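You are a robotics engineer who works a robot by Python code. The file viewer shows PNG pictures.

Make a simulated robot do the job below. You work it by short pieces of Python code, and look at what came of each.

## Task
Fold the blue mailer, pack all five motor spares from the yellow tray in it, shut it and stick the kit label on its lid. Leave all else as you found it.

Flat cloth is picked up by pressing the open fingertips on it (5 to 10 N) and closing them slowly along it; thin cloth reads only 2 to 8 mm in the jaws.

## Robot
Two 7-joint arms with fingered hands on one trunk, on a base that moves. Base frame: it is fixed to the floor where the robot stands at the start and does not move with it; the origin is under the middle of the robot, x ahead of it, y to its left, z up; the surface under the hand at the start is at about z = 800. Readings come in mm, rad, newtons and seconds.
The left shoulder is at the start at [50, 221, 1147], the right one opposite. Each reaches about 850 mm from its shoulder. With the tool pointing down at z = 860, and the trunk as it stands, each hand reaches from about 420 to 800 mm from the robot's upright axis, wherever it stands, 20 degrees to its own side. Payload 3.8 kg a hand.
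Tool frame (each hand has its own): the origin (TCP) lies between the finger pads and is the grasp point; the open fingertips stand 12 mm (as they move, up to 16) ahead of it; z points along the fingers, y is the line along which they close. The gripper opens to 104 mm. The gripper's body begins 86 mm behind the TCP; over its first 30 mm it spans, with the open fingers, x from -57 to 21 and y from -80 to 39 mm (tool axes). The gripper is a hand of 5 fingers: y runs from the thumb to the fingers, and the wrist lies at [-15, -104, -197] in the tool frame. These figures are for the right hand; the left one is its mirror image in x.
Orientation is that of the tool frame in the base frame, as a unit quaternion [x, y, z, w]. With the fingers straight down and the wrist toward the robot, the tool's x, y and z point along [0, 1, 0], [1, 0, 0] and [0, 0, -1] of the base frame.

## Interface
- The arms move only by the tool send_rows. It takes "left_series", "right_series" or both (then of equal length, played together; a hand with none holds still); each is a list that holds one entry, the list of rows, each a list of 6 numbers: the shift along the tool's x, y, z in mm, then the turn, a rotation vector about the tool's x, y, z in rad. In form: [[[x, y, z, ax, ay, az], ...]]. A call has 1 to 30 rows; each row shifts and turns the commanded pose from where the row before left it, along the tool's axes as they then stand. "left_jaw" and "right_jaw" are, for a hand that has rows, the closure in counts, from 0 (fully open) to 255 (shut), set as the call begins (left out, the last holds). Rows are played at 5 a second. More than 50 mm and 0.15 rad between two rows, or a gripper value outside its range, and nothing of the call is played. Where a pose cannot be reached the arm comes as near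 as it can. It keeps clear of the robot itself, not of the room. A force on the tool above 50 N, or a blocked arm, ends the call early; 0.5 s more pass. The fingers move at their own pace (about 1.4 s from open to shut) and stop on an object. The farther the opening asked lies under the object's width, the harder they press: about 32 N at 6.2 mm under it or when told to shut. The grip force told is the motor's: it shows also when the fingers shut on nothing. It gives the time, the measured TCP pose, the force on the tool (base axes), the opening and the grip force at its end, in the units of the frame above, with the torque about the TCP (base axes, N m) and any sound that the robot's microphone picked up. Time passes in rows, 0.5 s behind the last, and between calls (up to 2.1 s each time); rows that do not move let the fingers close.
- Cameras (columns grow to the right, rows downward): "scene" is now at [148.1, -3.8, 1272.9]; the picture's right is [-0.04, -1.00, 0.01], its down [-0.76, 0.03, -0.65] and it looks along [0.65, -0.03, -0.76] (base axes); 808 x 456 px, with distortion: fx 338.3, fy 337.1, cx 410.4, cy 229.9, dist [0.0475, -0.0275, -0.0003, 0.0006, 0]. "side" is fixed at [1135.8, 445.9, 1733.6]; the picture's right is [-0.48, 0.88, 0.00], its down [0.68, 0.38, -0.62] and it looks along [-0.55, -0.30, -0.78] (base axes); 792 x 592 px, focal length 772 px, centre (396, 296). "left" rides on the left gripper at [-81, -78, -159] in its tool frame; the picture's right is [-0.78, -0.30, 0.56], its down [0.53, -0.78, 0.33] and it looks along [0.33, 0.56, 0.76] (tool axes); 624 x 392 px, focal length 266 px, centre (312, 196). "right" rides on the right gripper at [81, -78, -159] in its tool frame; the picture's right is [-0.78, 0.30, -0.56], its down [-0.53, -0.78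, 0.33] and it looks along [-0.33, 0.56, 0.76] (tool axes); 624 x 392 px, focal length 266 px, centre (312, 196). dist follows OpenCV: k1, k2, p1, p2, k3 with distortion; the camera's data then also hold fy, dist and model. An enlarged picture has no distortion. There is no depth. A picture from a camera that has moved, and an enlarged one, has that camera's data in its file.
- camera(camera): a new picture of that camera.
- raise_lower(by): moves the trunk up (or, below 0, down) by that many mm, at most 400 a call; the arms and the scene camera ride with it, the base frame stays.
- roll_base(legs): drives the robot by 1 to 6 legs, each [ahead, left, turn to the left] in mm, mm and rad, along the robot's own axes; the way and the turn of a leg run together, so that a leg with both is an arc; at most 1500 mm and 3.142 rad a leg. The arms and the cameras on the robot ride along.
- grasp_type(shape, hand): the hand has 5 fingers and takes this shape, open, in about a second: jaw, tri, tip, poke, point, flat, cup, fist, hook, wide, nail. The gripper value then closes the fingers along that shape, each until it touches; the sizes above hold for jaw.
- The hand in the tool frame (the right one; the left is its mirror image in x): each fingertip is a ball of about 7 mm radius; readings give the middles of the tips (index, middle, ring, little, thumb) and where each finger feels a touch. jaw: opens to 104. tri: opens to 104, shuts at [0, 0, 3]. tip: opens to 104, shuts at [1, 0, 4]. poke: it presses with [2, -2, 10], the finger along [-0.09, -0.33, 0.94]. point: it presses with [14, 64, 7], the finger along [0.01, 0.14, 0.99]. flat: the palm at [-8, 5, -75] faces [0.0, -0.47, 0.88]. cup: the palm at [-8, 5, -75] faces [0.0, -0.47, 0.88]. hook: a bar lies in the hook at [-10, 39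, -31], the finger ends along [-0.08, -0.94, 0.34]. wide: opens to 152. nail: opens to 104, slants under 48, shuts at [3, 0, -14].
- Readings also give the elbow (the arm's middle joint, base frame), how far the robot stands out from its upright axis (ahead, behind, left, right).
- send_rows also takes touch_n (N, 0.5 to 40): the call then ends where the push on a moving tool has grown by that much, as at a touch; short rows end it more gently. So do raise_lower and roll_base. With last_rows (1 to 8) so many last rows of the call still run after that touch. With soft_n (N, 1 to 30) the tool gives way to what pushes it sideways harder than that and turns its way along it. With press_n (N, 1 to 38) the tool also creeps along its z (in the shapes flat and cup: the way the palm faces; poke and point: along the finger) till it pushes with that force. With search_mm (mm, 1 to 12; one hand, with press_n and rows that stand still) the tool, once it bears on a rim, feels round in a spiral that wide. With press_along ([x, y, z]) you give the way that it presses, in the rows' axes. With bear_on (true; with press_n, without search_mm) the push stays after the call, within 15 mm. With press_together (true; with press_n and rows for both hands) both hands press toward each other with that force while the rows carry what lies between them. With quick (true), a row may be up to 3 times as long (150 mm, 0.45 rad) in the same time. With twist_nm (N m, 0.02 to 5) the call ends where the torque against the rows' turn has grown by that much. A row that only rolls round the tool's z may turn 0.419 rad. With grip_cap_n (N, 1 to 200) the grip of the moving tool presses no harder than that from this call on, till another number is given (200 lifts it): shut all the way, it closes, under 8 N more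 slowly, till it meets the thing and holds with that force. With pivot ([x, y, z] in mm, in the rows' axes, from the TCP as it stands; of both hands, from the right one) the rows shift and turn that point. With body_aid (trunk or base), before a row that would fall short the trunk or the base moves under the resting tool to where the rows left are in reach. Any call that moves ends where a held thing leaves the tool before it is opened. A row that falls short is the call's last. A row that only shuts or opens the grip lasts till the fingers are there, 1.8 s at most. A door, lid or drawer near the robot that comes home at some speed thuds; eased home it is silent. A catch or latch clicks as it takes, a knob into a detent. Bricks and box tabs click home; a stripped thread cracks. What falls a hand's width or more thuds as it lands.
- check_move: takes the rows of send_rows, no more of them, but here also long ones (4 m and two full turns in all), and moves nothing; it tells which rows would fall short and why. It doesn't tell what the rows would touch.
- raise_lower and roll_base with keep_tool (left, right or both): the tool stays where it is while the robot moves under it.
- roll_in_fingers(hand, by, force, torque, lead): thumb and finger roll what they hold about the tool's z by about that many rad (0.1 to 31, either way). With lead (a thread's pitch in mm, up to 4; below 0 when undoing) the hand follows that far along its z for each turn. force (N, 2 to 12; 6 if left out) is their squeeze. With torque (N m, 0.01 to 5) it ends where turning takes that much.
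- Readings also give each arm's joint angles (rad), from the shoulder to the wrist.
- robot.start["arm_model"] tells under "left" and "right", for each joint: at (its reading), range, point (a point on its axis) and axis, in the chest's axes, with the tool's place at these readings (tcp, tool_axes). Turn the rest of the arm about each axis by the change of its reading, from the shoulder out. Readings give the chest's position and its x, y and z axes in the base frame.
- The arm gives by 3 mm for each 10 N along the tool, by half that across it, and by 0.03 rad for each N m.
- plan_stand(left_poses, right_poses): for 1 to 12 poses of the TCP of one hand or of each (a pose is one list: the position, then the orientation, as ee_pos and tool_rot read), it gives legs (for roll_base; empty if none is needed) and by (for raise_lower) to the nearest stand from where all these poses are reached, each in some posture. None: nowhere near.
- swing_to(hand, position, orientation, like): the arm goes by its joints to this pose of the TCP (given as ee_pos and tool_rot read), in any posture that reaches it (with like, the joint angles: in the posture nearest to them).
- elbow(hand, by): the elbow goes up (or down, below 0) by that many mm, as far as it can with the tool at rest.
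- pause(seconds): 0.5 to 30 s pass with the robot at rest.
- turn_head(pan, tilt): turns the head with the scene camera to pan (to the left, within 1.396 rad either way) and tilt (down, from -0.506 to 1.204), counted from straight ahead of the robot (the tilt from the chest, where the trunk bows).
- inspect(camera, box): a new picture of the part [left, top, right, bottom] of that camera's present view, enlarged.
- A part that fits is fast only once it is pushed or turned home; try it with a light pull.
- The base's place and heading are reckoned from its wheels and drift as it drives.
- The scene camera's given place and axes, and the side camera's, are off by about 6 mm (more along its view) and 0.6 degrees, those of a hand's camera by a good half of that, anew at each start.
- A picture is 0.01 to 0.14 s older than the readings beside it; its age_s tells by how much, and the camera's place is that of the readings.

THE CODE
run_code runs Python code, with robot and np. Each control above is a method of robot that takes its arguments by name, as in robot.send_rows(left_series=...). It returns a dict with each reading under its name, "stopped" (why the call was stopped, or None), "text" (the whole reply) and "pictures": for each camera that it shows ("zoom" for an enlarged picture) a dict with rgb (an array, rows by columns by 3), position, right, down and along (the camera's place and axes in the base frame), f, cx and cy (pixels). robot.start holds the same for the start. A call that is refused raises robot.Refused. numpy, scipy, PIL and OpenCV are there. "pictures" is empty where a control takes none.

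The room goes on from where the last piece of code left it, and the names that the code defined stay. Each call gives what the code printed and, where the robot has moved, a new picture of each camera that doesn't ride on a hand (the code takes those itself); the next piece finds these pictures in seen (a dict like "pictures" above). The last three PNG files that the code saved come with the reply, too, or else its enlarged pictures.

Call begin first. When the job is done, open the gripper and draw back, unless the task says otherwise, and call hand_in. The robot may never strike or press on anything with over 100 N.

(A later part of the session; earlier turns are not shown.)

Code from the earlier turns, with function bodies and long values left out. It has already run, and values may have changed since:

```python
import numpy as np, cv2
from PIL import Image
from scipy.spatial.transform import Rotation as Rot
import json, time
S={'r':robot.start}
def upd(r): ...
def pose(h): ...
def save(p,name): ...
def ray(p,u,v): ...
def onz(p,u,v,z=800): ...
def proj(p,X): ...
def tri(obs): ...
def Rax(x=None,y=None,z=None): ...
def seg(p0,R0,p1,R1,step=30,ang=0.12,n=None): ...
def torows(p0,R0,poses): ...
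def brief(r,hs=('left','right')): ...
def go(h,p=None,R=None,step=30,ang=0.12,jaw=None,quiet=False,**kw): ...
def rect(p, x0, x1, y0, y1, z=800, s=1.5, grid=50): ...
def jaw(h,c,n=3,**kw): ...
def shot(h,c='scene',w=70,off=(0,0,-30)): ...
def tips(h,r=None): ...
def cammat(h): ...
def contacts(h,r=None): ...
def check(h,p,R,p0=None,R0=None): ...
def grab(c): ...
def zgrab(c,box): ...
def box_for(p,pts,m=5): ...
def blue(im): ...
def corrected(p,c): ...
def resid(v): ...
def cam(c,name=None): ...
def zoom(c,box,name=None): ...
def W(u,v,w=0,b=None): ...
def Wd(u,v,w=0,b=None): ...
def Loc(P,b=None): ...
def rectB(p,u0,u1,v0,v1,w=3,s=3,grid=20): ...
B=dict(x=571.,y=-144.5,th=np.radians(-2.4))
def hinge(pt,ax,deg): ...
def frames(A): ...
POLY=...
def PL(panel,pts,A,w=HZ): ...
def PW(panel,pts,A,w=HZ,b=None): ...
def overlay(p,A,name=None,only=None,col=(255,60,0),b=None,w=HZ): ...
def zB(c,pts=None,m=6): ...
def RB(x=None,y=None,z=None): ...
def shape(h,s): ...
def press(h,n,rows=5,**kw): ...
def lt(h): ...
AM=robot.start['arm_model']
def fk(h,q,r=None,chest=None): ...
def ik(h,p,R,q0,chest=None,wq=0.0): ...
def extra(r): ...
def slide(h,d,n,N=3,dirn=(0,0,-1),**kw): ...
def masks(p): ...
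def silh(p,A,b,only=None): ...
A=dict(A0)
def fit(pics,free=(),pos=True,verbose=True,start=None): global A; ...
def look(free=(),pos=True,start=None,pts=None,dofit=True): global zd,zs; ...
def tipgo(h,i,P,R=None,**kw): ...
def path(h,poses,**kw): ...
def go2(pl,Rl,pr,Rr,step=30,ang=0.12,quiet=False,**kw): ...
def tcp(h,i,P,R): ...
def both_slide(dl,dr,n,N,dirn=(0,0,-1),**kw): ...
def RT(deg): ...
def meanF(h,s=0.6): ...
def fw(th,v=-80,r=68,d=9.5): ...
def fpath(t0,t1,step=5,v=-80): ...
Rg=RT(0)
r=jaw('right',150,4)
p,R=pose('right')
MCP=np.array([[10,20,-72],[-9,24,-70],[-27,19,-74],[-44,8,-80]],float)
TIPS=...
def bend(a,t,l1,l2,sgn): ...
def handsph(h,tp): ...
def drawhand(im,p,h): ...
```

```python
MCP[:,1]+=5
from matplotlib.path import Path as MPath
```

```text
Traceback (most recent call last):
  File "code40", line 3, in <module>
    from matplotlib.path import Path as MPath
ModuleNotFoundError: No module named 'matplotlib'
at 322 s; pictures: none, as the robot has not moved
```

```python
_frames0=frames
def frames(A):
    T=_frames0({k:v for k,v in A.items() if k!='beta'})
    if A.get('beta'):
        G=hinge([76.5,0],[0,1,0],A['beta']); T={k:G@v for k,v in T.items()}
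    return T
def pdist(poly,Q):
    P=np.array(poly,float);P2=np.roll(P,-1,0);d=P2-P
    q=Q[:,None,:2]-P[None];s=np.clip((q*d).sum(-1)/(d*d).sum(-1),0,1);e=np.linalg.norm(q-s[...,None]*d,axis=-1).min(1)
    y=Q[:,1:2];x=Q[:,0:1]
    with np.errstate(divide='ignore',invalid='ignore'):
        ins=(((P[:,1]>y)!=(P2[:,1]>y))&(x<d[:,0]*(y-P[:,1])/d[:,1]+P[:,0])).sum(1)%2==1
    e[ins]=0
    return np.sqrt(e**2+(Q[:,2]-1.5)**2)-1.5
_HS={}
def HS(h,tp):
    if isinstance(tp,str):
        if (h,tp) not in _HS: o,t=handsph(h,tp);_HS[h,tp]=(o,np.array(t))
        return _HS[h,tp]
    o,t=handsph(h,tp);return o,np.array(t)
def tipof(h,tp,i):
    return np.array(TIPS[tp][i],float)*([-1,1,1] if h=='left' else [1,1,1]) if isinstance(tp,str) else np.array(tp[i],float)
def world_sph(h,p,R,tp,elbow=None):
    o,tag=HS(h,tp);X=p+R.apply(o[:,:3]);rad=o[:,3]
    if elbow is not None:
        w=p+R.apply([15 if h=='left' else -15,-104,-197]);E=np.linspace(w,elbow,8)[1:]
        X=np.vstack([X,E]);rad=np.r_[rad,[32]*6,60];tag=np.r_[tag,['arm']*7]
    return X,rad,tag
def clear(h,p,R,tp,A,elbow=None,skip=(),T=None,table=True,nopanel=()):
    X,rad,tag=world_sph(h,p,R,tp,elbow);keep=~np.isin(tag,list(skip));X,rad,tag=X[keep],rad[keep],tag[keep]
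    L=Loc(X);T=T or frames(A);best=(1e9,None,None)
    for k,poly in POLY.items():
        if k in nopanel: continue
        Q=(L-T[k][:3,3])@T[k][:3,:3];d=pdist(poly,Q)-rad;i=d.argmin()
        if d[i]<best[0]: best=(round(float(d[i]),1),k,str(tag[i]))
    if table:
        ex=np.maximum(0,352+0.034*X[:,1]-X[:,0]);ez=np.maximum(0,X[:,2]-800);d=np.hypot(ex,ez)-rad;i=d.argmin()
        if d[i]<best[0]: best=(round(float(d[i]),1),'table',str(tag[i]))
    return best
def shoulder(h,chest=None):
    r=S['r'];C=np.array(r['chest axes']).T;c=np.array(r['chest position']) if chest is None else chest
    return c+C@np.array(AM[h]['point'][1])
def wrist(h,p,R): return p+R.apply([15 if h=='left' else -15,-104,-197])
def ori(h,pitch,lean,yaw):
    # side entry: wrist on the hand's own side; pitch>0 lowers the wrist; lean>0 tips the body toward the robot; yaw>0 brings the wrist toward the robot
    s=1 if h=='right' else -1
    R=Rax(y=[0,s,0],z=[0,0,-1])
    R=Rot.from_rotvec([0,0,B['th']-s*np.radians(yaw)])*Rot.from_rotvec([0,-np.radians(lean),0])*Rot.from_rotvec([s*np.radians(pitch),0,0])*R
    return R
print(shoulder('left'),shoulder('right'),S['r']['chest position'])
pts=np.array(AM['left']['point']);print(np.linalg.norm(pts[3]-pts[1]),np.linalg.norm(pts[5]-pts[3]))
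res=[]
for pitch in (20,30,40,50):
  for lean in (0,-15,-30):
    for yaw in (0,15,30):
      for (u0,v0) in ((100,100),(115,100),(125,100)):
        R=ori('left',pitch,lean,yaw);p=W(u0,v0,10)-R.apply(tipof('left','poke',0))
        bm=0
        for be in range(40,100,5):
            c=clear('left',p,R,'poke',dict(f=85,b=be,beta=be),skip=['t0'])
            if c[0]<3: break
            bm=be
        res.append((bm,pitch,lean,yaw,u0,c,wrist('left',p,R).round().tolist()))
for x in sorted(res,key=lambda x:(-x[0],x[6][0]))[:40]: print(x)
```

```text
[ -49.58624   81.29674 1147.40376] [ -50.73596 -360.90326 1147.4922 ] [-89.5, -139.7, 1152.8]
293.47057774161965 329.24673119106285
(95, 20, -30, 0, 125, (10.9, 'b', 'f0'), [642.0, 99.0, 933.0])
(90, 30, -30, 0, 125, (-3.4, 'il', 'cam'), [629.0, 125.0, 906.0])
(90, 20, -30, 0, 115, (1.6, 'il', 'cam'), [632.0, 100.0, 933.0])
(85, 40, -30, 0, 125, (-6.0, 'il', 'cam'), [613.0, 144.0, 875.0])
(85, 20, -30, 0, 100, (-0.4, 'il', 'cam'), [617.0, 102.0, 933.0])
(85, 30, -30, 0, 115, (-0.9, 'il', 'cam'), [619.0, 125.0, 906.0])
(80, 20, -30, 15, 115, (-5.9, 'il', 'cam'), [587.0, 122.0, 933.0])
(80, 20, -30, 15, 125, (2.7, 'il', 'cam'), [597.0, 121.0, 933.0])
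(80, 40, -30, 0, 115, (-5.9, 'il', 'cam'), [603.0, 145.0, 875.0])
(80, 30, -30, 0, 100, (-3.6, 'il', 'cam'), [604.0, 127.0, 906.0])
(80, 20, -15, 0, 125, (-2.9, 'il', 'cam'), [607.0, 103.0, 953.0])
(75, 20, -30, 15, 100, (-6.3, 'il', 'cam'), [572.0, 124.0, 933.0])
(75, 30, -30, 15, 125, (-8.0, 'il', 'cam'), [577.0, 142.0, 906.0])
(75, 20, -15, 0, 115, (0.3, 'il', 'cam'), [597.0, 103.0, 953.0])
(75, 30, -15, 0, 125, (-1.7, 'il', 'cam'), [601.0, 127.0, 922.0])
(70, 20, -30, 30, 115, (-6.5, 'il', 'cam'), [538.0, 132.0, 933.0])
(70, 20, -30, 30, 125, (-0.5, 'il', 'cam'), [548.0, 131.0, 933.0])
(70, 20, -15, 15, 125, (-8.5, 'il', 'cam'), [563.0, 115.0, 953.0])
(70, 30, -30, 15, 115, (-5.4, 'il', 'cam'), [567.0, 143.0, 906.0])
(70, 20, -15, 0, 100, (-1.0, 'il', 'cam'), [582.0, 105.0, 953.0])
(70, 40, -30, 0, 100, (-0.8, 'il', 'cam'), [588.0, 146.0, 875.0])
(70, 30, -15, 0, 115, (-0.0, 'il', 'cam'), [591.0, 128.0, 922.0])
(70, 40, -15, 0, 125, (-5.4, 'il', 'cam'), [594.0, 146.0, 888.0])
(65, 20, -30, 30, 100, (-3.5, 'il', 'cam'), [523.0, 133.0, 933.0])
(65, 20, -15, 15, 115, (-4.1, 'il', 'cam'), [553.0, 116.0, 953.0])
(65, 30, -30, 15, 100, (-7.2, 'il', 'cam'), [553.0, 144.0, 906.0])
(65, 20, 0, 0, 125, (-4.6, 'il', 'cam'), [569.0, 106.0, 962.0])
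(65, 30, -15, 0, 100, (-2.8, 'il', 'cam'), [576.0, 129.0, 922.0])
(65, 40, -15, 0, 115, (-5.9, 'il', 'cam'), [584.0, 147.0, 888.0])
(60, 30, -30, 30, 125, (-6.2, 'il', 'cam'), [523.0, 146.0, 906.0])
(60, 20, -15, 15, 100, (-2.1, 'il', 'cam'), [538.0, 118.0, 953.0])
(60, 30, -15, 15, 125, (-5.4, 'il', 'cam'), [550.0, 138.0, 922.0])
(60, 40, -30, 15, 125, (0.1, 'il', 'cam'), [557.0, 157.0, 875.0])
(60, 20, 0, 0, 115, (-1.1, 'il', 'cam'), [559.0, 107.0, 962.0])
(60, 30, 0, 0, 125, (-3.4, 'il', 'cam'), [571.0, 130.0, 931.0])
(55, 30, -30, 30, 115, (-1.7, 'il', 'cam'), [513.0, 147.0, 906.0])
(55, 30, -15, 15, 115, (-2.1, 'il', 'cam'), [540.0, 138.0, 922.0])
(55, 20, 0, 0, 100, (-1.5, 'il', 'cam'), [544.0, 108.0, 962.0])
(55, 40, -30, 15, 115, (1.6, 'il', 'cam'), [547.0, 158.0, 875.0])
(55, 30, 0, 0, 115, (-1.8, 'il', 'cam'), [561.0, 131.0, 931.0])
at 322 s; pictures: none, as the robot has not moved
```

```python
rng=np.random.default_rng(0)
def elbow_for(h,w,sh,sw=0.9):
    d=w-sh;L=np.linalg.norm(d);e=d/L;L=min(L,615);x=(293.5**2-329.2**2+L*L)/(2*L);hh=np.sqrt(max(0,293.5**2-x*x))
    s=1 if h=='left' else -1
    out=np.array([0,s,0.]);out-=e*(out@e);out/=np.linalg.norm(out);dn=np.cross(e,out);dn*=-np.sign(dn[2])
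    return sh+e*x+hh*(out*np.sin(sw)+dn*np.cos(sw))
def score(h,tp,i,P,R,As,sh,skip,cap=12,sw=1.5,Ts=None,nopanel=()):
    p=P-R.apply(tipof(h,tp,i));w=wrist(h,p,R);el=elbow_for(h,w,sh,sw)
    c=min((clear(h,p,R,tp,a,el,skip,T,nopanel=nopanel) for a,T in zip(As,Ts or [None]*len(As))),key=lambda x:x[0])
    fa=(w-el)/np.linalg.norm(w-el);bendang=np.degrees(np.arccos(fa@R.apply([0,.707,.707])));D=np.linalg.norm(w-sh)
    return min(c[0],cap)-max(0,D-585)*0.3-max(0,300-D)*0.3-max(0,bendang-85)*0.5,c,round(D),round(bendang)
def search(h,tp,i,P,As,sh,skip,R0,n=250,sig=0.5,reg=3.0,**kw):
    Ts=[frames(a) for a in As]
    f=lambda R:(lambda s:(s[0]-reg*(R*R0.inv()).magnitude(),)+s[1:])(score(h,tp,i,P,R,As,sh,skip,Ts=Ts,**kw))
    R=R0;best=f(R)
    for k in range(n):
        R1=Rot.from_rotvec(rng.normal(size=3)*sig*(1-k/n)**2+rng.normal(size=3)*0.02)*R;s=f(R1)
        if s[0]>best[0]: R,best=R1,s
    return R,best
def ax(R):
    M=Rot.from_rotvec([0,0,-B['th']]).as_matrix()@R.as_matrix(); return 'x%s y%s z%s'%tuple(M[:,k].round(2).tolist() for k in range(3))
dx=np.array([110,0,0]);shR=shoulder('right')+dx;shL=shoulder('left')+dx
t0=time.time()
for tp,i,skip in(('flat',1,['t0','t1','t2']),('hook',1,['t0','t1','t2']),('poke',0,['t0'])):
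    R=RB(x=[0,0,1],z=[-0.8,0.6,0])
    for th in(47,70,95,118):
        a=dict(f=85,b=th,lid=4);P=PW('lid',[(76.5+108,-92)],a,w=-8)[0]
        R,b=search('right',tp,i,P,[a],shR,skip,R,n=200);print(tp,th,b,ax(R))
for u0,v0 in((-10,80),(-25,80),(-25,40),(-35,80)):
    R,b=search('left','poke',0,W(u0,v0,10),[dict(f=85,b=118,lid=6)],shL,['t0'],ori('left',25,20,0),n=200);print(u0,v0,b,ax(R))
print(time.time()-t0)
```

```text
flat 47 (-5.843710437171229, (-1.6, 'lid', 'f1'), 305, 59) x[0.36, 0.67, 0.65] y[0.93, -0.31, -0.2] z[0.07, 0.68, -0.73]
flat 70 (-5.755239932043653, (-3.9, 'lid', 'f1'), 301, 85) x[0.16, 0.97, 0.17] y[0.98, -0.14, -0.14] z[-0.11, 0.19, -0.98]
flat 95 (np.float64(1.5470590522127967), (5.6, 'lid', 'f1'), 492, 85) x[-0.35, 0.52, 0.78] y[0.36, 0.84, -0.41] z[-0.86, 0.13, -0.48]
flat 118 (10.211876430540597, (10.5, 'lid', 'f1'), 461, 85) x[-0.4, 0.54, 0.74] y[0.3, 0.84, -0.45] z[-0.87, 0.04, -0.5]
hook 47 (-8.993209834163059, (-5.5, 'dr', 'f1'), 364, 20) x[0.22, 0.38, 0.9] y[0.97, -0.19, -0.16] z[0.11, 0.91, -0.41]
hook 70 (-7.426156635408457, (-6.3, 'dr', 'f0'), 301, 44) x[0.5, 0.18, 0.85] y[0.82, -0.42, -0.39] z[0.28, 0.89, -0.36]
hook 95 (7.985456699468819, (12.1, 'dr', 't3'), 423, 59) x[-0.21, 0.76, 0.62] y[0.72, 0.55, -0.42] z[-0.66, 0.36, -0.66]
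hook 118 (11.749934008986791, (12.0, 'lid', 'f1'), 376, 55) x[-0.29, 0.76, 0.59] y[0.72, 0.57, -0.38] z[-0.63, 0.32, -0.71]
poke 47 (-6.480946814574713, (-3.6, 'dr', 't4'), 461, 20) x[0.47, 0.22, 0.86] y[0.87, 0.07, -0.49] z[-0.17, 0.97, -0.16]
poke 70 (np.float64(6.898252236375944), (9.6, 'dr', 'th'), 586, 83) x[0.68, 0.33, 0.65] y[0.34, 0.65, -0.68] z[-0.65, 0.69, 0.33]
poke 95 (11.014619230846968, (12.1, 'lid', 'f0'), 551, 78) x[0.41, 0.44, 0.8] y[0.42, 0.69, -0.59] z[-0.81, 0.58, 0.1]
poke 118 (10.817368919864414, (12.0, 'lid', 'f0'), 481, 60) x[0.07, 0.44, 0.9] y[0.62, 0.69, -0.39] z[-0.78, 0.58, -0.22]
-10 80 (8.843958001321434, (9.4, 'sl', 'th'), 371, 36) x[0.86, -0.04, 0.51] y[-0.24, -0.91, 0.34] z[0.45, -0.42, -0.79]
-25 80 (8.507632892023352, (8.7, 'sl', 'th'), 384, 43) x[0.94, -0.01, 0.35] y[-0.17, -0.88, 0.45] z[0.3, -0.48, -0.83]
-25 40 (7.4812589386460315, (8.1, 'base', 'th'), 376, 32) x[0.97, 0.13, 0.21] y[0.01, -0.86, 0.51] z[0.25, -0.49, -0.83]
-35 80 (6.6652222644022645, (9.3, 'efl', 'th'), 416, 42) x[0.85, 0.29, -0.44] y[0.5, -0.71, 0.5] z[-0.16, -0.64, -0.75]
22.6742525100708
at 322 s; pictures: none, as the robot has not moved
```

```python
dx=np.array([90,0,0]);shR=shoulder('right')+dx;shL=shoulder('left')+dx
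RHold,b=search('left','poke',0,W(112,50,10),[dict(f=85,b=be,beta=be) for be in(0,55,72)],shL,['t0'],ori('left',12,-20,10),n=150,sig=0.25,reg=8);print(b,ax(RHold),wrist('left',W(112,50,10),RHold).round())
def lift_pt(be,v=-90,r=141,d=8.5):
    return PW('base',[(76.5-r,v)],dict(beta=be),w=1.5-d)[0]
R0=RB(x=[0,0,1],z=[0.65,0.76,0])
RL0,b=search('right','point',0,lift_pt(-1.5),[dict(f=83)],shR,['t0'],R0,n=150,sig=0.25,reg=8,sw=1.0);print(b,ax(RL0),wrist('right',lift_pt(0)-RL0.apply(TIPS['point'][0]),RL0).round())
for be in(10,30,50,72):
    print(be,score('right','point',0,lift_pt(be),RL0,[dict(f=83,b=be,beta=be)],shR,['t0'],sw=1.0))
ch=np.array(S['r']['chest position'])+dx
for be in(0,30,72):
    s=ik('right',lift_pt(be)-RL0.apply(TIPS['point'][0]),RL0,np.array([0.3,0.6,-0.7,1.8,0,0,0]),chest=ch,wq=3);print(s[0].round(2),np.round(s[1:],2),fk('right',s[0],chest=ch)[2][3].round())
s=ik('left',W(112,50,10)-RHold.apply(tipof('left','poke',0)),RHold,np.array(S['r']['left_joint angles']),chest=ch,wq=3);print(s[0].round(2),np.round(s[1:],2),fk('left',s[0],chest=ch)[2][3].round())
print(S['r']['right_joint angles'],S['r']['left_joint angles'])
```

```text
(1.8296364308196478, (5.8, 'b', 'f0'), 577, 76) x[0.98, -0.1, -0.18] y[-0.12, -0.99, -0.11] z[-0.17, 0.12, -0.98] [ 586.  -39. 1011.]
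(7.458769221241657, (12.0, 'base', 'f0'), 493, 81) x[-0.25, -0.47, 0.84] y[0.8, -0.59, -0.09] z[0.54, 0.65, 0.53] [  97. -230.  680.]
10 (9.3, (9.3, 'base', 'f0'), 466, 79)
30 (10.3, (10.3, 'base', 'f0'), 423, 74)
50 (9.7, (9.7, 'base', 'f0'), 392, 70)
72 (7.5, (7.5, 'base', 'f0'), 380, 66)
[-0.29  0.33 -0.8   1.53  0.69  1.23  1.3 ] [0.   0.   0.73] [ -61. -436.  882.]
[-0.32  0.46 -0.83  1.84  0.83  1.11  1.11] [0.   0.   0.67] [ -63. -471.  895.]
[-0.27  0.41 -0.67  2.03  0.95  0.82  1.  ] [0.   0.   0.49] [ -49. -460.  886.]
[ 1.4   0.3  -1.43  0.96  1.87 -1.37 -1.14] [0.   0.   0.63] [ 316.  140. 1064.]
[1.34, 1.045, -1.059, 1.873, 1.557, -1.012, -0.679] [1.648, 0.813, -1.473, 1.555, 1.826, -0.874, -0.969]
at 322 s; pictures: none, as the robot has not moved
```

```python
shape('left','poke')
r=upd(robot.roll_base(legs=[[80,0,0]])); print(r['robot x, y, heading'],r['stopped'])
tipgo('left',0,W(112,50,80),RHold,quiet=True)
tipgo('left',0,W(112,50,18),RHold,quiet=True)
tipgo('left',0,W(112,50,3),RHold,step=3,touch_n=3,quiet=True)
def hold(h,n,rows=8):
    p,R=pose(h); r=upd(robot.send_rows(**{h+'_series':[[[0]*6]*rows]},press_n=n,press_along=R.inv().apply([0,0,-1]).tolist(),bear_on=True)); brief(r,[h]); lt(h); return r
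hold('left',16)
def chk(h,wps):
    p0,R0=pose(h);ps=[];p,R=p0,R0
    for P,Q in wps: ps+=seg(p,R,np.array(P,float),Q,80,0.35);p,R=np.array(P,float),Q
    r=robot.check_move(**{h+'_series':[torows(p0,R0,ps)]});print(r['text'])
RL0=RB(x=[-0.1,-0.25,0.95],z=[0.55,0.76,0.3])
print(score('right','point',0,lift_pt(-1.5),RL0,[dict(f=83)],shoulder('right'),['t0'],sw=1.0))
chk('right',[(tcp('right',0,W(-130,-200,150),RL0),RL0),(tcp('right',0,W(-110,-130,-12),RL0),RL0),(tcp('right',0,lift_pt(-1.5),RL0),RL0),(tcp('right',0,lift_pt(72),RL0),RL0)])
```

```text
[-23.1, -139.6, -0.002] None
t=331.8 stop=None
 left p=[519.1, -113.6, 813.3] q=[0.99, -0.1, -0.086, -0.06] F=[-1.4, -3.2, 16.6] w=0.1 g=0.1
left tips [[109.7, 48.5, 12.1], [130.3, 43.3, 57.3], [147.5, 43.7, 63.9], [160.2, 42.7, 68.2], [114.6, 45.0, 55.5]] touch [[113.4, 47.1, 4.7], None, None, None, None]
(8.0, (8.0, 'base', 'f0'), 452, 69)
right hand would fall short: row 8, 9, 10, 11, 12, 13, 14, 15 (row 8: the arm would meet the robot's body; short by 18.0 mm and 0.14 rad; another posture of the arm reaches the last pose; with body_aid the robot looks for a place from which the rows are in reach)
right fingertips at the last pose, as now bent (base frame): [[421.0, -241.0, 932.0], [335.0, -231.0, 897.0], [332.0, -229.0, 881.0], [331.0, -228.0, 868.0], [379.0, -241.0, 929.0]]
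at 332 s; pictures: scene, side
```

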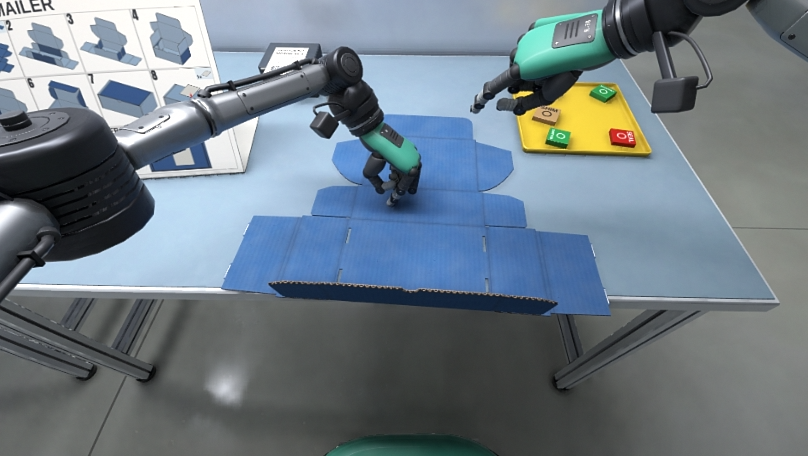

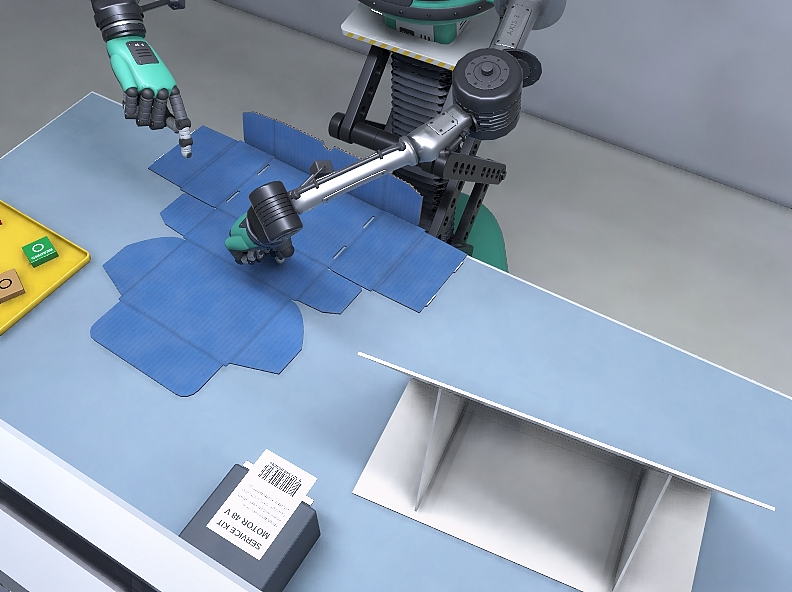

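```python
_clear0=clear
def clear(h,p,R,tp,A,elbow=None,skip=(),T=None,table=True,nopanel=()):
    best=_clear0(h,p,R,tp,A,elbow,skip,T,table,nopanel)
    X,rad,tag=world_sph(h,p,R,tp,elbow);rx,ry=BODY
    d=np.hypot(np.maximum(0,X[:,0]-rx-110),np.maximum(0,abs(X[:,1]-ry)-110))-rad-45;i=d.argmin()
    return (round(float(d[i]),1),'body',str(tag[i])) if d[i]<best[0] else best
BODY=S['r']['robot x, y, heading'][:2]
shR=shoulder('right')
def ikbest(h,p,R,n=6,q0=None):
    lo,hi=np.array(AM[h]['range']).T;out=[]
    seeds=[np.array(S['r'][h+'_joint angles'])]+[np.array([rng.uniform(0,1.8),rng.uniform(0.3,1.2),rng.uniform(-1.8,0),1.6,rng.uniform(-2.5,2.5),rng.uniform(-1.5,1.5),rng.uniform(-2.5,2.5)]) for _ in range(n)]
    for q in seeds:
        s=ik(h,p,R,q,wq=3)
        if s[1]<1 and s[2]<0.02: out.append((s[0].round(2).tolist(),round(s[3],2),fk(h,s[0])[2][3].round().tolist()))
    return out
cands=[]
for tp,R0 in(('point',RB(y=[-0.26,0.97,0],z=[0.97,0.26,0.1])),('point',RB(y=[-0.2,0.7,0.7],z=[0.9,0.45,0])),('point',RB(y=[0,0,1],z=[0.6,0.8,0.1])),('poke',RB(y=[0,0,1],z=[0.7,0.7,0.3])),('flat',RB(y=[0.5,0.5,0.5],z=[0.3,0.3,-0.9]))):
    i=1 if tp=='flat' else 0
    R,b=search('right',tp,i,lift_pt(-1.5),[dict(f=83)],shR,['t%d'%i],R0,n=150,sig=0.3,reg=5,sw=1.3)
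    p=lift_pt(-1.5)-R.apply(TIPS[tp][i]);print(tp,b,ax(R),wrist('right',p,R).round());cands.append((tp,R))
    print('   ',[score('right',tp,i,lift_pt(be),R,[dict(f=83,b=be,beta=be)],shR,['t%d'%i],sw=1.3)[1] for be in(15,40,72)])
    for o in ikbest('right',p,R,3): print('     ',o)
```

```text
point (8.891665018339054, (12.0, 'sr', 'f1'), 484, 79) x[0.62, 0.06, -0.78] y[-0.04, 1.0, 0.04] z[0.78, 0.01, 0.63] [ 150. -385.  681.]
    [(11.7, 'f', 'f0'), (15.2, 'base', 'f0'), (-8.0, 'table', 'cam')]
      ([-0.15, 0.72, -0.79, 1.55, 0.39, 1.28, -2.04], np.float64(0.72), [-18.0, -537.0, 920.0])
      ([-0.4, 0.36, -0.27, 1.55, -0.16, 1.24, -1.65], np.float64(0.75), [-88.0, -454.0, 898.0])
      ([-0.06, 0.78, -0.95, 1.55, 0.51, 1.32, -2.12], np.float64(0.69), [3.0, -548.0, 926.0])
      ([0.44, 0.88, -1.64, 1.55, -2.24, -1.52, 0.78], np.float64(0.48), [89.0, -566.0, 950.0])
point (6.457802431598772, (12.0, 'base', 'f0'), 502, 84) x[0.63, 0.16, -0.76] y[-0.11, 0.99, 0.12] z[0.77, 0.01, 0.64] [ 162. -387.  666.]
    [(11.6, 'base', 'f0'), (15.2, 'base', 'f0'), (-19.1, 'table', 'cam')]
      ([-0.1, 0.68, -0.81, 1.46, 0.36, 1.37, -1.93], np.float64(0.63), [-7.0, -527.0, 911.0])
      ([0.41, 0.83, -1.57, 1.46, -2.32, -1.57, 0.92], np.float64(0.44), [86.0, -556.0, 939.0])
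      ([-0.35, 0.27, -0.2, 1.46, -0.26, 1.35, -1.5], np.float64(0.65), [-79.0, -432.0, 886.0])
      ([-0.26, 0.51, -0.49, 1.46, 0.06, 1.33, -1.73], np.float64(0.68), [-49.0, -489.0, 898.0])
point (-1.495348539136156, (5.9, 'f', 'f0'), 491, 84) x[0.23, 0.51, -0.83] y[-0.22, 0.86, 0.46] z[0.95, 0.08, 0.31] [ 158. -390.  676.]
    [(6.3, 'f', 'f0'), (11.9, 'f', 'f0'), (15.8, 'base', 'f0')]
      ([-0.01, 0.79, -0.99, 1.52, 0.58, 1.35, -1.52], np.float64(0.66), [13.0, -549.0, 926.0])
      ([-0.09, 0.74, -0.85, 1.52, 0.48, 1.31, -1.45], np.float64(0.7), [-5.0, -539.0, 920.0])
      ([-0.4, -0.04, 0.13, 1.52, 2.5, -1.38, 2.44], np.float64(0.36), [-95.0, -351.0, 884.0])
      ([-0.19, 0.67, -0.7, 1.52, 0.34, 1.27, -1.37], np.float64(0.73), [-27.0, -525.0, 913.0])
poke (np.float64(-10.911789270313026), (-8.0, 'f', 'f0'), 465, 85) x[-0.49, 0.83, -0.27] y[-0.08, 0.27, 0.96] z[0.87, 0.5, -0.06] [ 161. -360.  704.]
    [(-9.3, 'f', 'f0'), (-4.1, 'base', 'f0'), (4.0, 'base', 'f0')]
      ([0.1, 0.84, -1.14, 1.65, 0.73, 1.3, -0.66], np.float64(0.7), [33.0, -558.0, 933.0])
      ([-0.44, 0.19, -0.16, 1.65, -0.31, 1.15, 0.08], np.float64(0.59), [-104.0, -410.0, 893.0])
      ([-0.06, 0.77, -0.92, 1.65, 0.58, 1.23, -0.56], np.float64(0.77), [2.0, -546.0, 924.0])
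      ([-0.27, 0.59, -0.58, 1.65, 0.27, 1.14, -0.34], np.float64(0.86), [-49.0, -508.0, 909.0])
flat (-0.5588267821345392, (1.0, 'table', 't2'), 355, 36) x[-0.69, 0.69, 0.23] y[0.66, 0.47, 0.58] z[0.29, 0.56, -0.78] [ 126. -415.  812.]
    [(0.9, 'f', 'f1'), (2.8, 'base', 't2'), (-3.7, 'base', 't2')]
      ([0.27, 1.31, -1.41, 2.12, 1.33, 0.62, -0.45], np.float64(0.39), [47.0, -633.0, 1046.0])
      ([-0.02, 1.28, -1.1, 2.12, 1.24, 0.55, -0.41], np.float64(0.39), [25.0, -631.0, 1039.0])
      ([0.38, 1.31, -1.53, 2.12, -1.79, -0.65, 2.68], np.float64(0.32), [55.0, -634.0, 1048.0])
      ([0.47, 1.31, -1.63, 2.12, -1.77, -0.67, 2.67], np.float64(0.33), [61.0, -634.0, 1050.0])
at 332 s; pictures: none, as the robot has not moved
```

```python
def RF(f,n):
    f=np.array(f,float);f/=np.linalg.norm(f);n=np.array(n,float);n-=f*(n@f);n/=np.linalg.norm(n)
    return RB(y=0.88*f-0.47*n,z=0.47*f+0.88*n)
RL0=RF([0.93,0.37,0.08],[0,0,-1])
for be in(-1.5,10,30,50,72): print(be,score('right','flat',1,lift_pt(be),RL0,[dict(f=83,b=max(be,0),beta=max(be,0))],shR,['t1','t2'],sw=1.3))
shape('right','flat');print(S['r']['right_fingertips'])
WP=[(tcp('right',1,W(-60,-170,170),RL0),RL0),(tcp('right',1,W(-125,-130,110),RL0),RL0),(tcp('right',1,W(-110,-110,-12),RL0),RL0)]
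chk('right',WP+[(tcp('right',1,lift_pt(-1.5),RL0),RL0),(tcp('right',1,lift_pt(72),RL0),RL0)])
```

```text
-1.5 (-65.0, (-65.0, 'body', 'cam'), 321, 54)
10 (np.float64(-66.89181643930333), (-65.0, 'body', 'cam'), 294, 54)
30 (np.float64(-79.85170749762216), (-65.0, 'body', 'cam'), 250, 53)
50 (np.float64(-59.690555715514904), (-36.3, 'body', 'cam'), 222, 52)
72 (np.float64(-15.261917002249596), (9.0, 'body', 'cam'), 219, 50)
[[12.2, 95.3, -24.4], [-11.4, 102.6, -16.0], [-32.9, 92.5, -17.6], [-55.9, 67.0, -27.8], [41.8, 56.9, -48.1]]
right hand would fall short: row 2, 3, 4, 5, 6, 7, 8, 9, 10, 11, 12 (row 2: joint 4 at its end (1 is at the shoulder); short by 14.0 mm and 0.052 rad; the last pose is in reach with the trunk moved by 50.0 mm; with body_aid the robot looks for a place from which the rows are in reach)
right fingertips at the last pose, as now bent (base frame): [[404.0, -221.0, 936.0], [421.0, -240.0, 933.0], [417.0, -264.0, 928.0], [398.0, -294.0, 923.0], [352.0, -205.0, 935.0]]
at 333 s; pictures: scene, side
```

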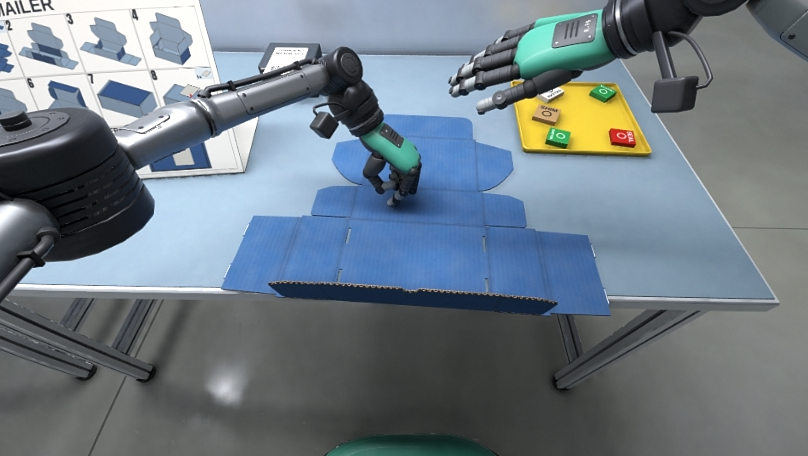

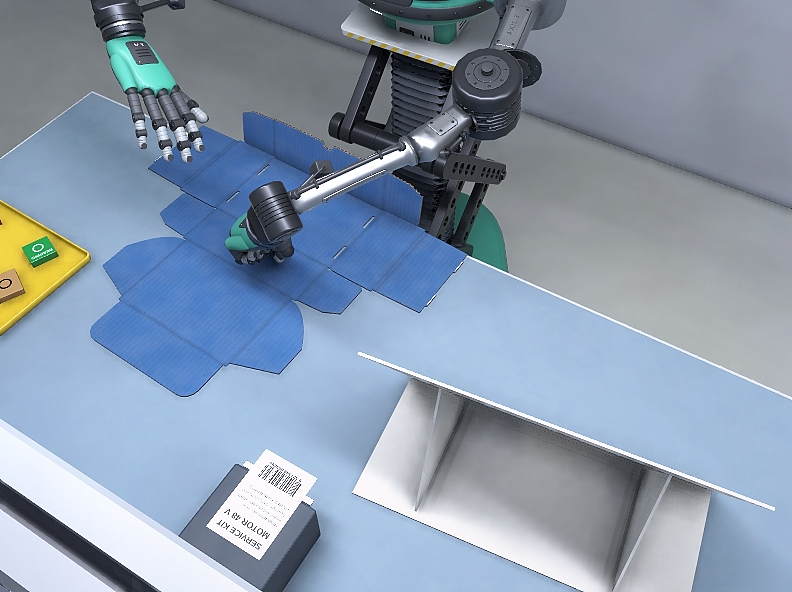

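```python
shape('right','point')
def RP(be):
    e=np.radians(np.interp(be,[0,60],[30,0])); return RB(y=[-0.1,1,0],z=[np.cos(e),0.1*np.cos(e),np.sin(e)])
V0=-105
for be in(-1.5,10,20,30,50,72): print(be,score('right','point',0,lift_pt(be,V0),RP(be),[dict(f=83,b=max(be,0),beta=max(be,0))],shR,['t0'],sw=1.3))
WP=[(tcp('right',0,W(-30,-190,170),RP(60)),RP(60)),(tcp('right',0,W(-125,-150,110),RP(30)),RP(30)),(tcp('right',0,W(-110,V0,-12),RP(0)),RP(0))]
chk('right',WP+[(tcp('right',0,lift_pt(-1.5,V0),RP(0)),RP(0)),(tcp('right',0,lift_pt(30,V0),RP(30)),RP(30)),(tcp('right',0,lift_pt(72,V0),RP(72)),RP(72))])
print(S['r']['right_joint angles'],ax(pose('right')[1]))
```

```text
-1.5 (6.0, (6.0, 'sr', 'f1'), 452, 70)
10 (6.5, (6.5, 'sr', 'f1'), 408, 63)
20 (7.5, (7.5, 'sr', 'f1'), 369, 56)
30 (8.6, (8.6, 'sr', 'f1'), 334, 48)
50 (np.float64(5.583127735370585), (11.3, 'sr', 'f1'), 281, 33)
72 (np.float64(4.610074960475828), (14.8, 'base', 'f0'), 275, 20)
right hand would fall short: row 3, 4, 5, 6, 7, 8 (row 3: joint 4 at its end (1 is at the shoulder); short by 34.0 mm and 0.192 rad; another posture of the arm reaches the last pose; with body_aid the robot looks for a place from which the rows are in reach)
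right fingertips at the last pose, as now bent (base frame): [[418.0, -256.0, 933.0], [366.0, -330.0, 957.0], [362.0, -333.0, 972.0], [359.0, -334.0, 985.0], [392.0, -288.0, 929.0]]
[1.339, 1.045, -1.061, 1.873, 1.555, -1.011, -0.679] x[-0.91, 0.18, -0.36] y[0.17, 0.98, 0.07] z[0.37, 0.01, -0.93]
at 334 s; pictures: scene, side
```

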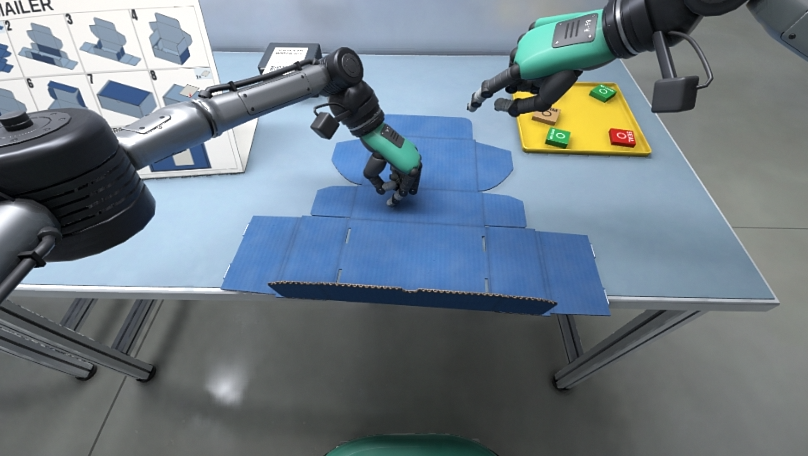

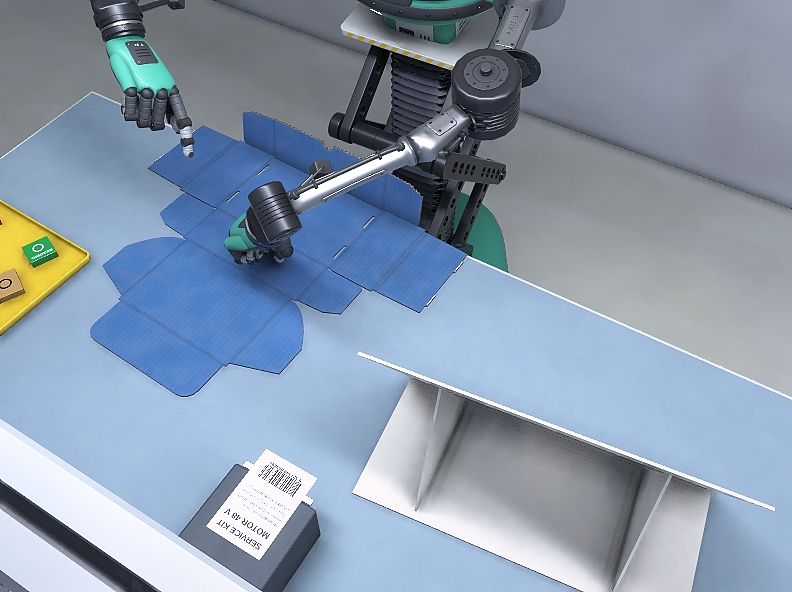

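```python
WP=[(tcp('right',0,W(-10,-320,160),RP(60)),RP(60)),(tcp('right',0,W(-120,-320,110),RP(30)),RP(30)),(tcp('right',0,W(-118,-250,0),RP(0)),RP(0)),(tcp('right',0,W(-110,V0,-12),RP(0)),RP(0))]
def chk(h,wps):
    p0,R0=pose(h);ps=[];p,R=p0,R0
    for P,Q in wps: ps+=seg(p,R,np.array(P,float),Q,80,0.35);p,R=np.array(P,float),Q
    r=robot.check_move(**{h+'_series':[torows(p0,R0,ps)]});t=r['text'].split('\n')[0];print(t);return 'every row' in t
def run(h,wps,step=30,ang=0.12,**kw):
    p,R=pose(h);ps=[]
    for P,Q in wps: ps+=seg(p,R,np.array(P,float),Q,step,ang);p,R=np.array(P,float),Q
    return path(h,ps,**kw)
ok=chk('right',WP+[(tcp('right',0,lift_pt(-1.5,V0),RP(0)),RP(0)),(tcp('right',0,lift_pt(30,V0),RP(30)),RP(30)),(tcp('right',0,lift_pt(72,V0),RP(72)),RP(72))])
if ok:
    run('right',WP); print(S['r']['right_joint angles'])
    look(['f']); cam('right','c.png')
```

```text
right hand would fall short: row 6, 7, 8, 9, 10, 11, 12, 13, 14 (row 6: the arm would meet the robot's body; short by 29.0 mm and 0.07 rad; another posture of the arm reaches the last pose; with body_aid the robot looks for a place from which the rows are in reach)
at 334 s; pictures: scene, side
```

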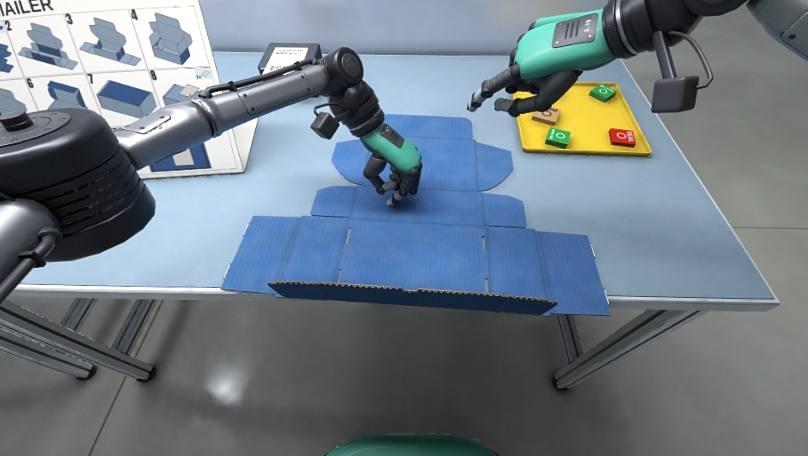

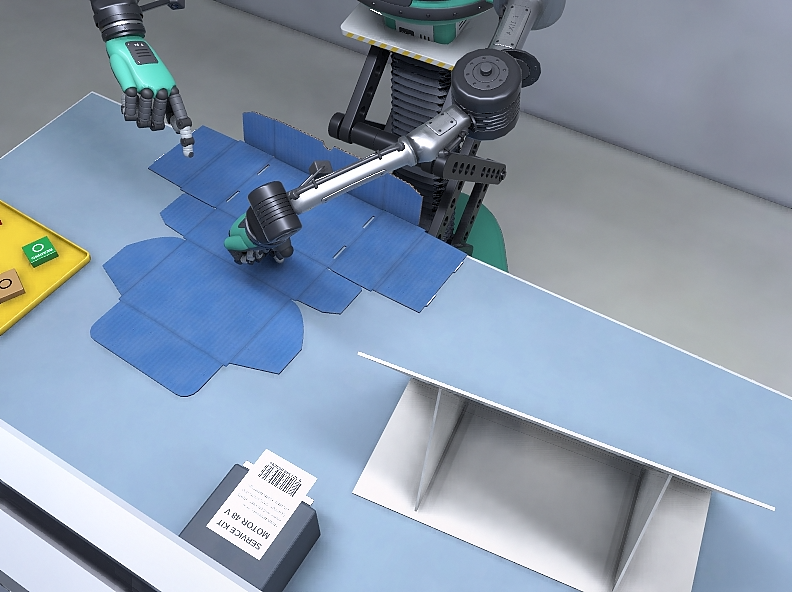

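```python
def RE(e,yaw=6,roll=0):
    e=np.radians(e);R=RB(y=[0,1,0],z=[np.cos(e),0,np.sin(e)])
    return Rot.from_rotvec([0,0,np.radians(yaw)])*R*Rot.from_rotvec([0,0,np.radians(roll)])
for (e,yaw,roll) in((30,6,0),(10,6,0),(10,20,0),(0,20,0),(10,6,-25),(10,6,25),(-10,10,0)):
    R=RE(e,yaw,roll)
    print((e,yaw,roll),score('right','point',0,lift_pt(-1.5,V0),R,[dict(f=83)],shR,['t0'],sw=1.3))
    WP=[(tcp('right',0,W(-60,-320,130),RE(-45)),RE(-45)),(tcp('right',0,W(-110,-300,20),RE(-30)),RE(-30)),(tcp('right',0,W(-105,-220,-12),R),R),(tcp('right',0,W(-100,V0,-12),R),R),(tcp('right',0,lift_pt(-1.5,V0),R),R),(tcp('right',0,lift_pt(30,V0),R),R)]
    chk('right',WP)
```

```text
(30, 6, 0) (5.8, (5.8, 'sr', 'f1'), 453, 70)
right hand would fall short: row 8, 9, 10, 11, 12, 13 (row 8: joint 7 at its end (1 is at the shoulder); short by 29.0 mm and 0.367 rad; another posture of the arm reaches the last pose; with body_aid the robot looks for a place from which the rows are in reach)
(10, 6, 0) (1.1, (1.1, 'efr', 'f1'), 384, 51)
right hand would fall short: row 7, 8, 9, 10, 11, 12 (row 7: the arm would meet the robot's body; short by 3.0 mm and 0.035 rad; another posture of the arm reaches the last pose; with body_aid the robot looks for a place from which the rows are in reach)
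(10, 20, 0) (-10.9, (-10.9, 'efr', 'f1'), 407, 54)
right hand would fall short: row 8, 9, 10, 11, 12, 13 (row 8: joint 7 at its end (1 is at the shoulder); short by 15.0 mm and 0.122 rad; another posture of the arm reaches the last pose; with body_aid the robot looks for a place from which the rows are in reach)
(0, 20, 0) (-10.0, (-10.0, 'efr', 'f2'), 377, 44)
right hand would fall short: row 8, 9, 10, 11, 12 (row 8: the arm would meet the robot's body; short by 31.0 mm and 0.192 rad; another posture of the arm reaches the last pose; with body_aid the robot looks for a place from which the rows are in reach)
(10, 6, -25) (3.4, (3.4, 'efr', 'f1'), 314, 31)
right hand would fall short: row 8, 9, 10, 11, 12, 13 (row 8: the arm would meet the robot's body; short by 24.0 mm and 0.227 rad; the last pose is in reach with the trunk moved by 50.0 mm; with body_aid the robot looks for a place from which the rows are in reach)
(10, 6, 25) (3.1, (3.1, 'sr', 'f2'), 455, 75)
right hand would fall short: row 8, 9, 10, 11, 12, 13 (row 8: the arm would meet the robot's body; short by 12.0 mm and 0.105 rad; another posture of the arm reaches the last pose; with body_aid the robot looks for a place from which the rows are in reach)
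(-10, 10, 0) (-11.4, (-11.4, 'efr', 'f1'), 329, 31)
right hand would fall short: row 8, 9, 10, 11 (row 8: the arm would meet the robot's body; short by 14.0 mm and 0.052 rad; another posture of the arm reaches the last pose; with body_aid the robot looks for a place from which the rows are in reach)
at 334 s; pictures: scene, side
```

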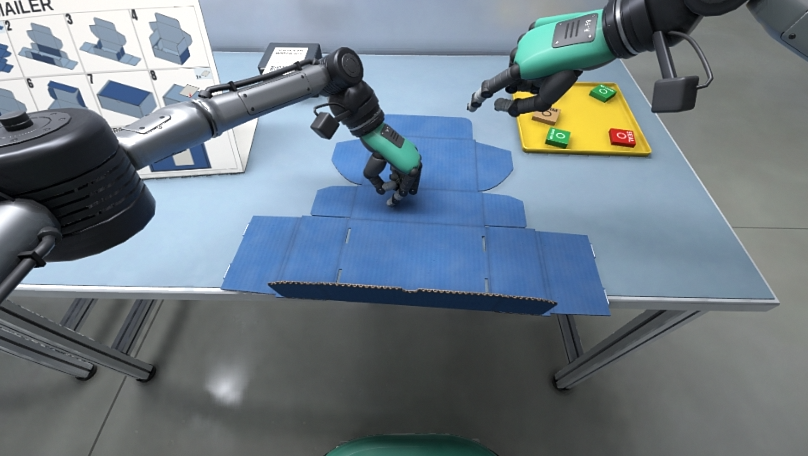

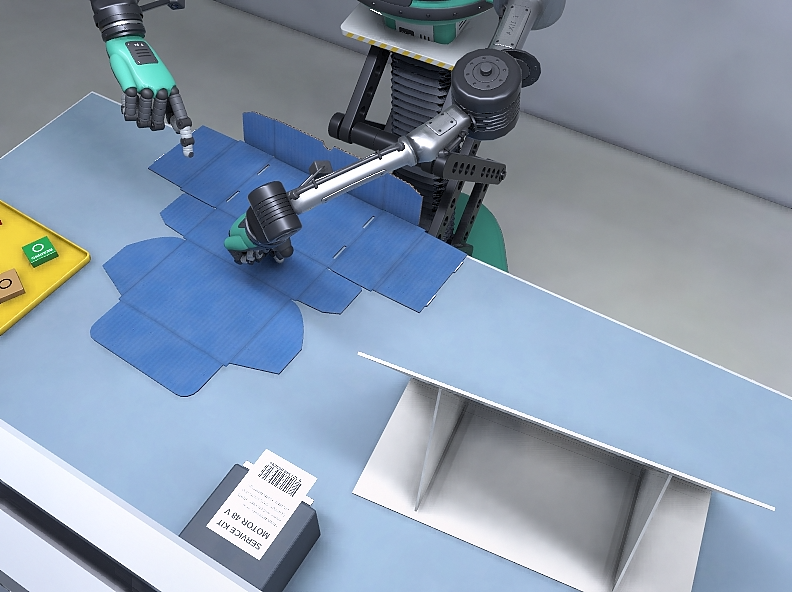

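```python
def swingcheck(h,q1,tp=None,A_=None):
    q0=np.array(S['r'][h+'_joint angles']);out=[]
    for s in np.linspace(0,1,11):
        P,R,pts=fk(h,q0+(q1-q0)*s);c=_clear0(h,P,R,tp or S['r'][h+'_fingertips'],A_ or A,pts[3]);out.append((P.round().tolist(),c))
    return out
def swing(h,p,R,q):
    try:
        r=upd(robot.swing_to(hand=h,position=[float(x) for x in p],orientation=R.as_quat().tolist(),like=[float(x) for x in q]));brief(r,[h]);extra(r);print(r[h+'_joint angles']);return r
    except robot.Refused as e: print('refused',e)
Rs=RE(-10);Ps=tcp('right',0,W(-30,-330,190),Rs)
go('right',tcp('right',0,W(30,-330,180),RE(-50)),RE(-50));print(S['r']['right_joint angles'])
for q0 in([0.3,1.1,-1.0,2.2,1.0,0.6,-1.5],[0,0.9,-0.8,2.2,0.4,0.6,-1.9]):
    s=ik('right',Ps,Rs,np.array(q0),wq=3);print(s[0].round(2),np.round(s[1:],2))
    for o in swingcheck('right',s[0])[::2]: print('  ',o)
```

```text
t=336.8 stop=None
 right p=[414.0, -546.6, 987.6] q=[-0.006, 0.939, 0.002, 0.343] F=[0.1, -0.1, 0.0] w=0.0 g=0.0
  > left_still pressing with: 16
[1.216, 1.908, -1.189, 1.953, 2.508, -0.894, -2.117]
[ 0.84  2.28 -1.45  2.22  0.68  0.91 -0.8 ] [0.03 0.   0.28]
   ([414.0, -547.0, 987.0], (169.6, 'table', 't0'))
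   ([423.0, -632.0, 953.0], (121.4, 'table', 't0'))
   ([426.0, -683.0, 961.0], (124.5, 'table', 't0'))
   ([424.0, -681.0, 988.0], (153.4, 'table', 't0'))
   ([404.0, -627.0, 1005.0], (176.8, 'table', 't0'))
   ([348.0, -542.0, 1003.0], (181.9, 'table', 't0'))
[ 0.83  2.29 -1.45  2.22  0.69  0.91 -0.81] [0.03 0.   0.28]
   ([414.0, -547.0, 987.0], (169.6, 'table', 't0'))
   ([423.0, -631.0, 953.0], (121.2, 'table', 't0'))
   ([426.0, -683.0, 961.0], (123.9, 'table', 't0'))
   ([423.0, -681.0, 987.0], (152.6, 'table', 't0'))
   ([404.0, -627.0, 1005.0], (176.1, 'table', 't0'))
   ([348.0, -542.0, 1003.0], (181.9, 'table', 't0'))
at 337 s; pictures: scene, side
```

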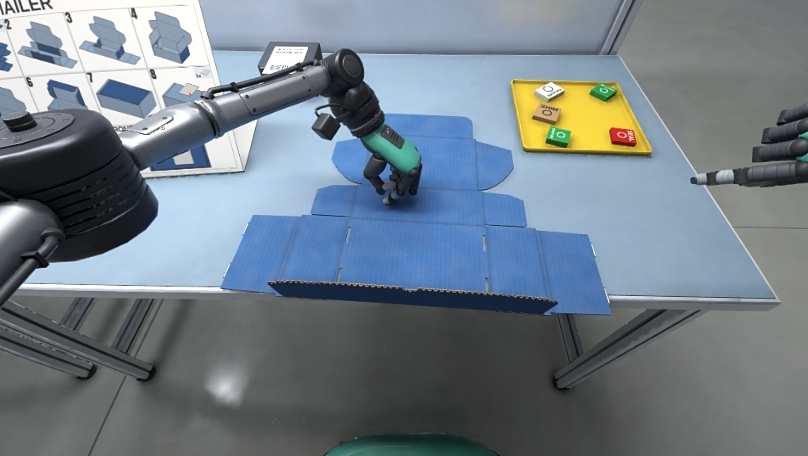

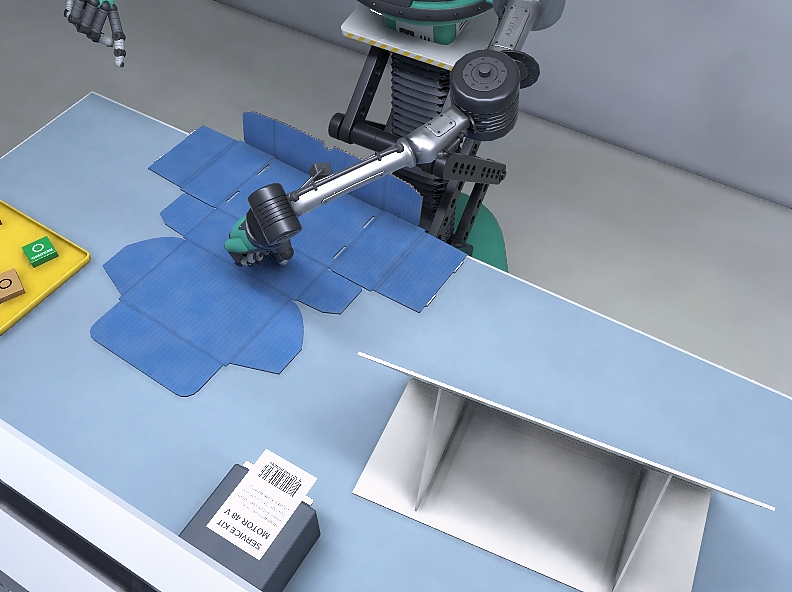

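```python
swing('right',Ps,Rs,s[0])
def RP(be): return RE(np.interp(be,[0,60],[27,0]),4)
WP=[(tcp('right',0,W(-120,-320,110),RE(0)),RE(0)),(tcp('right',0,W(-118,-250,0),RP(0)),RP(0)),(tcp('right',0,W(-110,V0,-12),RP(0)),RP(0))]
ok=chk('right',WP+[(tcp('right',0,lift_pt(-1.5,V0),RP(0)),RP(0)),(tcp('right',0,lift_pt(30,V0),RP(30)),RP(30)),(tcp('right',0,lift_pt(72,V0),RP(72)),RP(72))])
if ok:
    run('right',WP); print(S['r']['right_joint angles'])
    look(['f']); cam('right','c.png')
```

```text
t=340.1 stop=None
 right p=[347.5, -541.3, 1003.6] q=[-0.004, 0.766, 0.006, 0.643] F=[0.4, 0.1, 0.1] w=0.0 g=0.1
  > left_still pressing with: 16
[0.834, 2.281, -1.45, 2.222, 0.682, 0.909, -0.803]
every row is in reach
t=343.6 stop=None
 right p=[276.7, -306.7, 797.2] q=[0.007, 0.521, -0.011, 0.854] F=[-0.3, -0.2, 0.0] w=0.0 g=0.1
  > left_still pressing with: 16
right tips [[-107.9, -104.6, -14.5], [-165.2, -178.4, -20.2], [-176.7, -182.9, -8.8], [-186.7, -183.9, 0.1], [-128.9, -139.0, -30.5]] touch None
[0.663, 1.023, -2.039, 1.792, 1.073, 1.522, -2.443]
B=(402.0,-148.8,-5.26 deg) {'f': 83.5} cost 13524
at 344 s; pictures: scene, side, a.png, b.png, c.png
```

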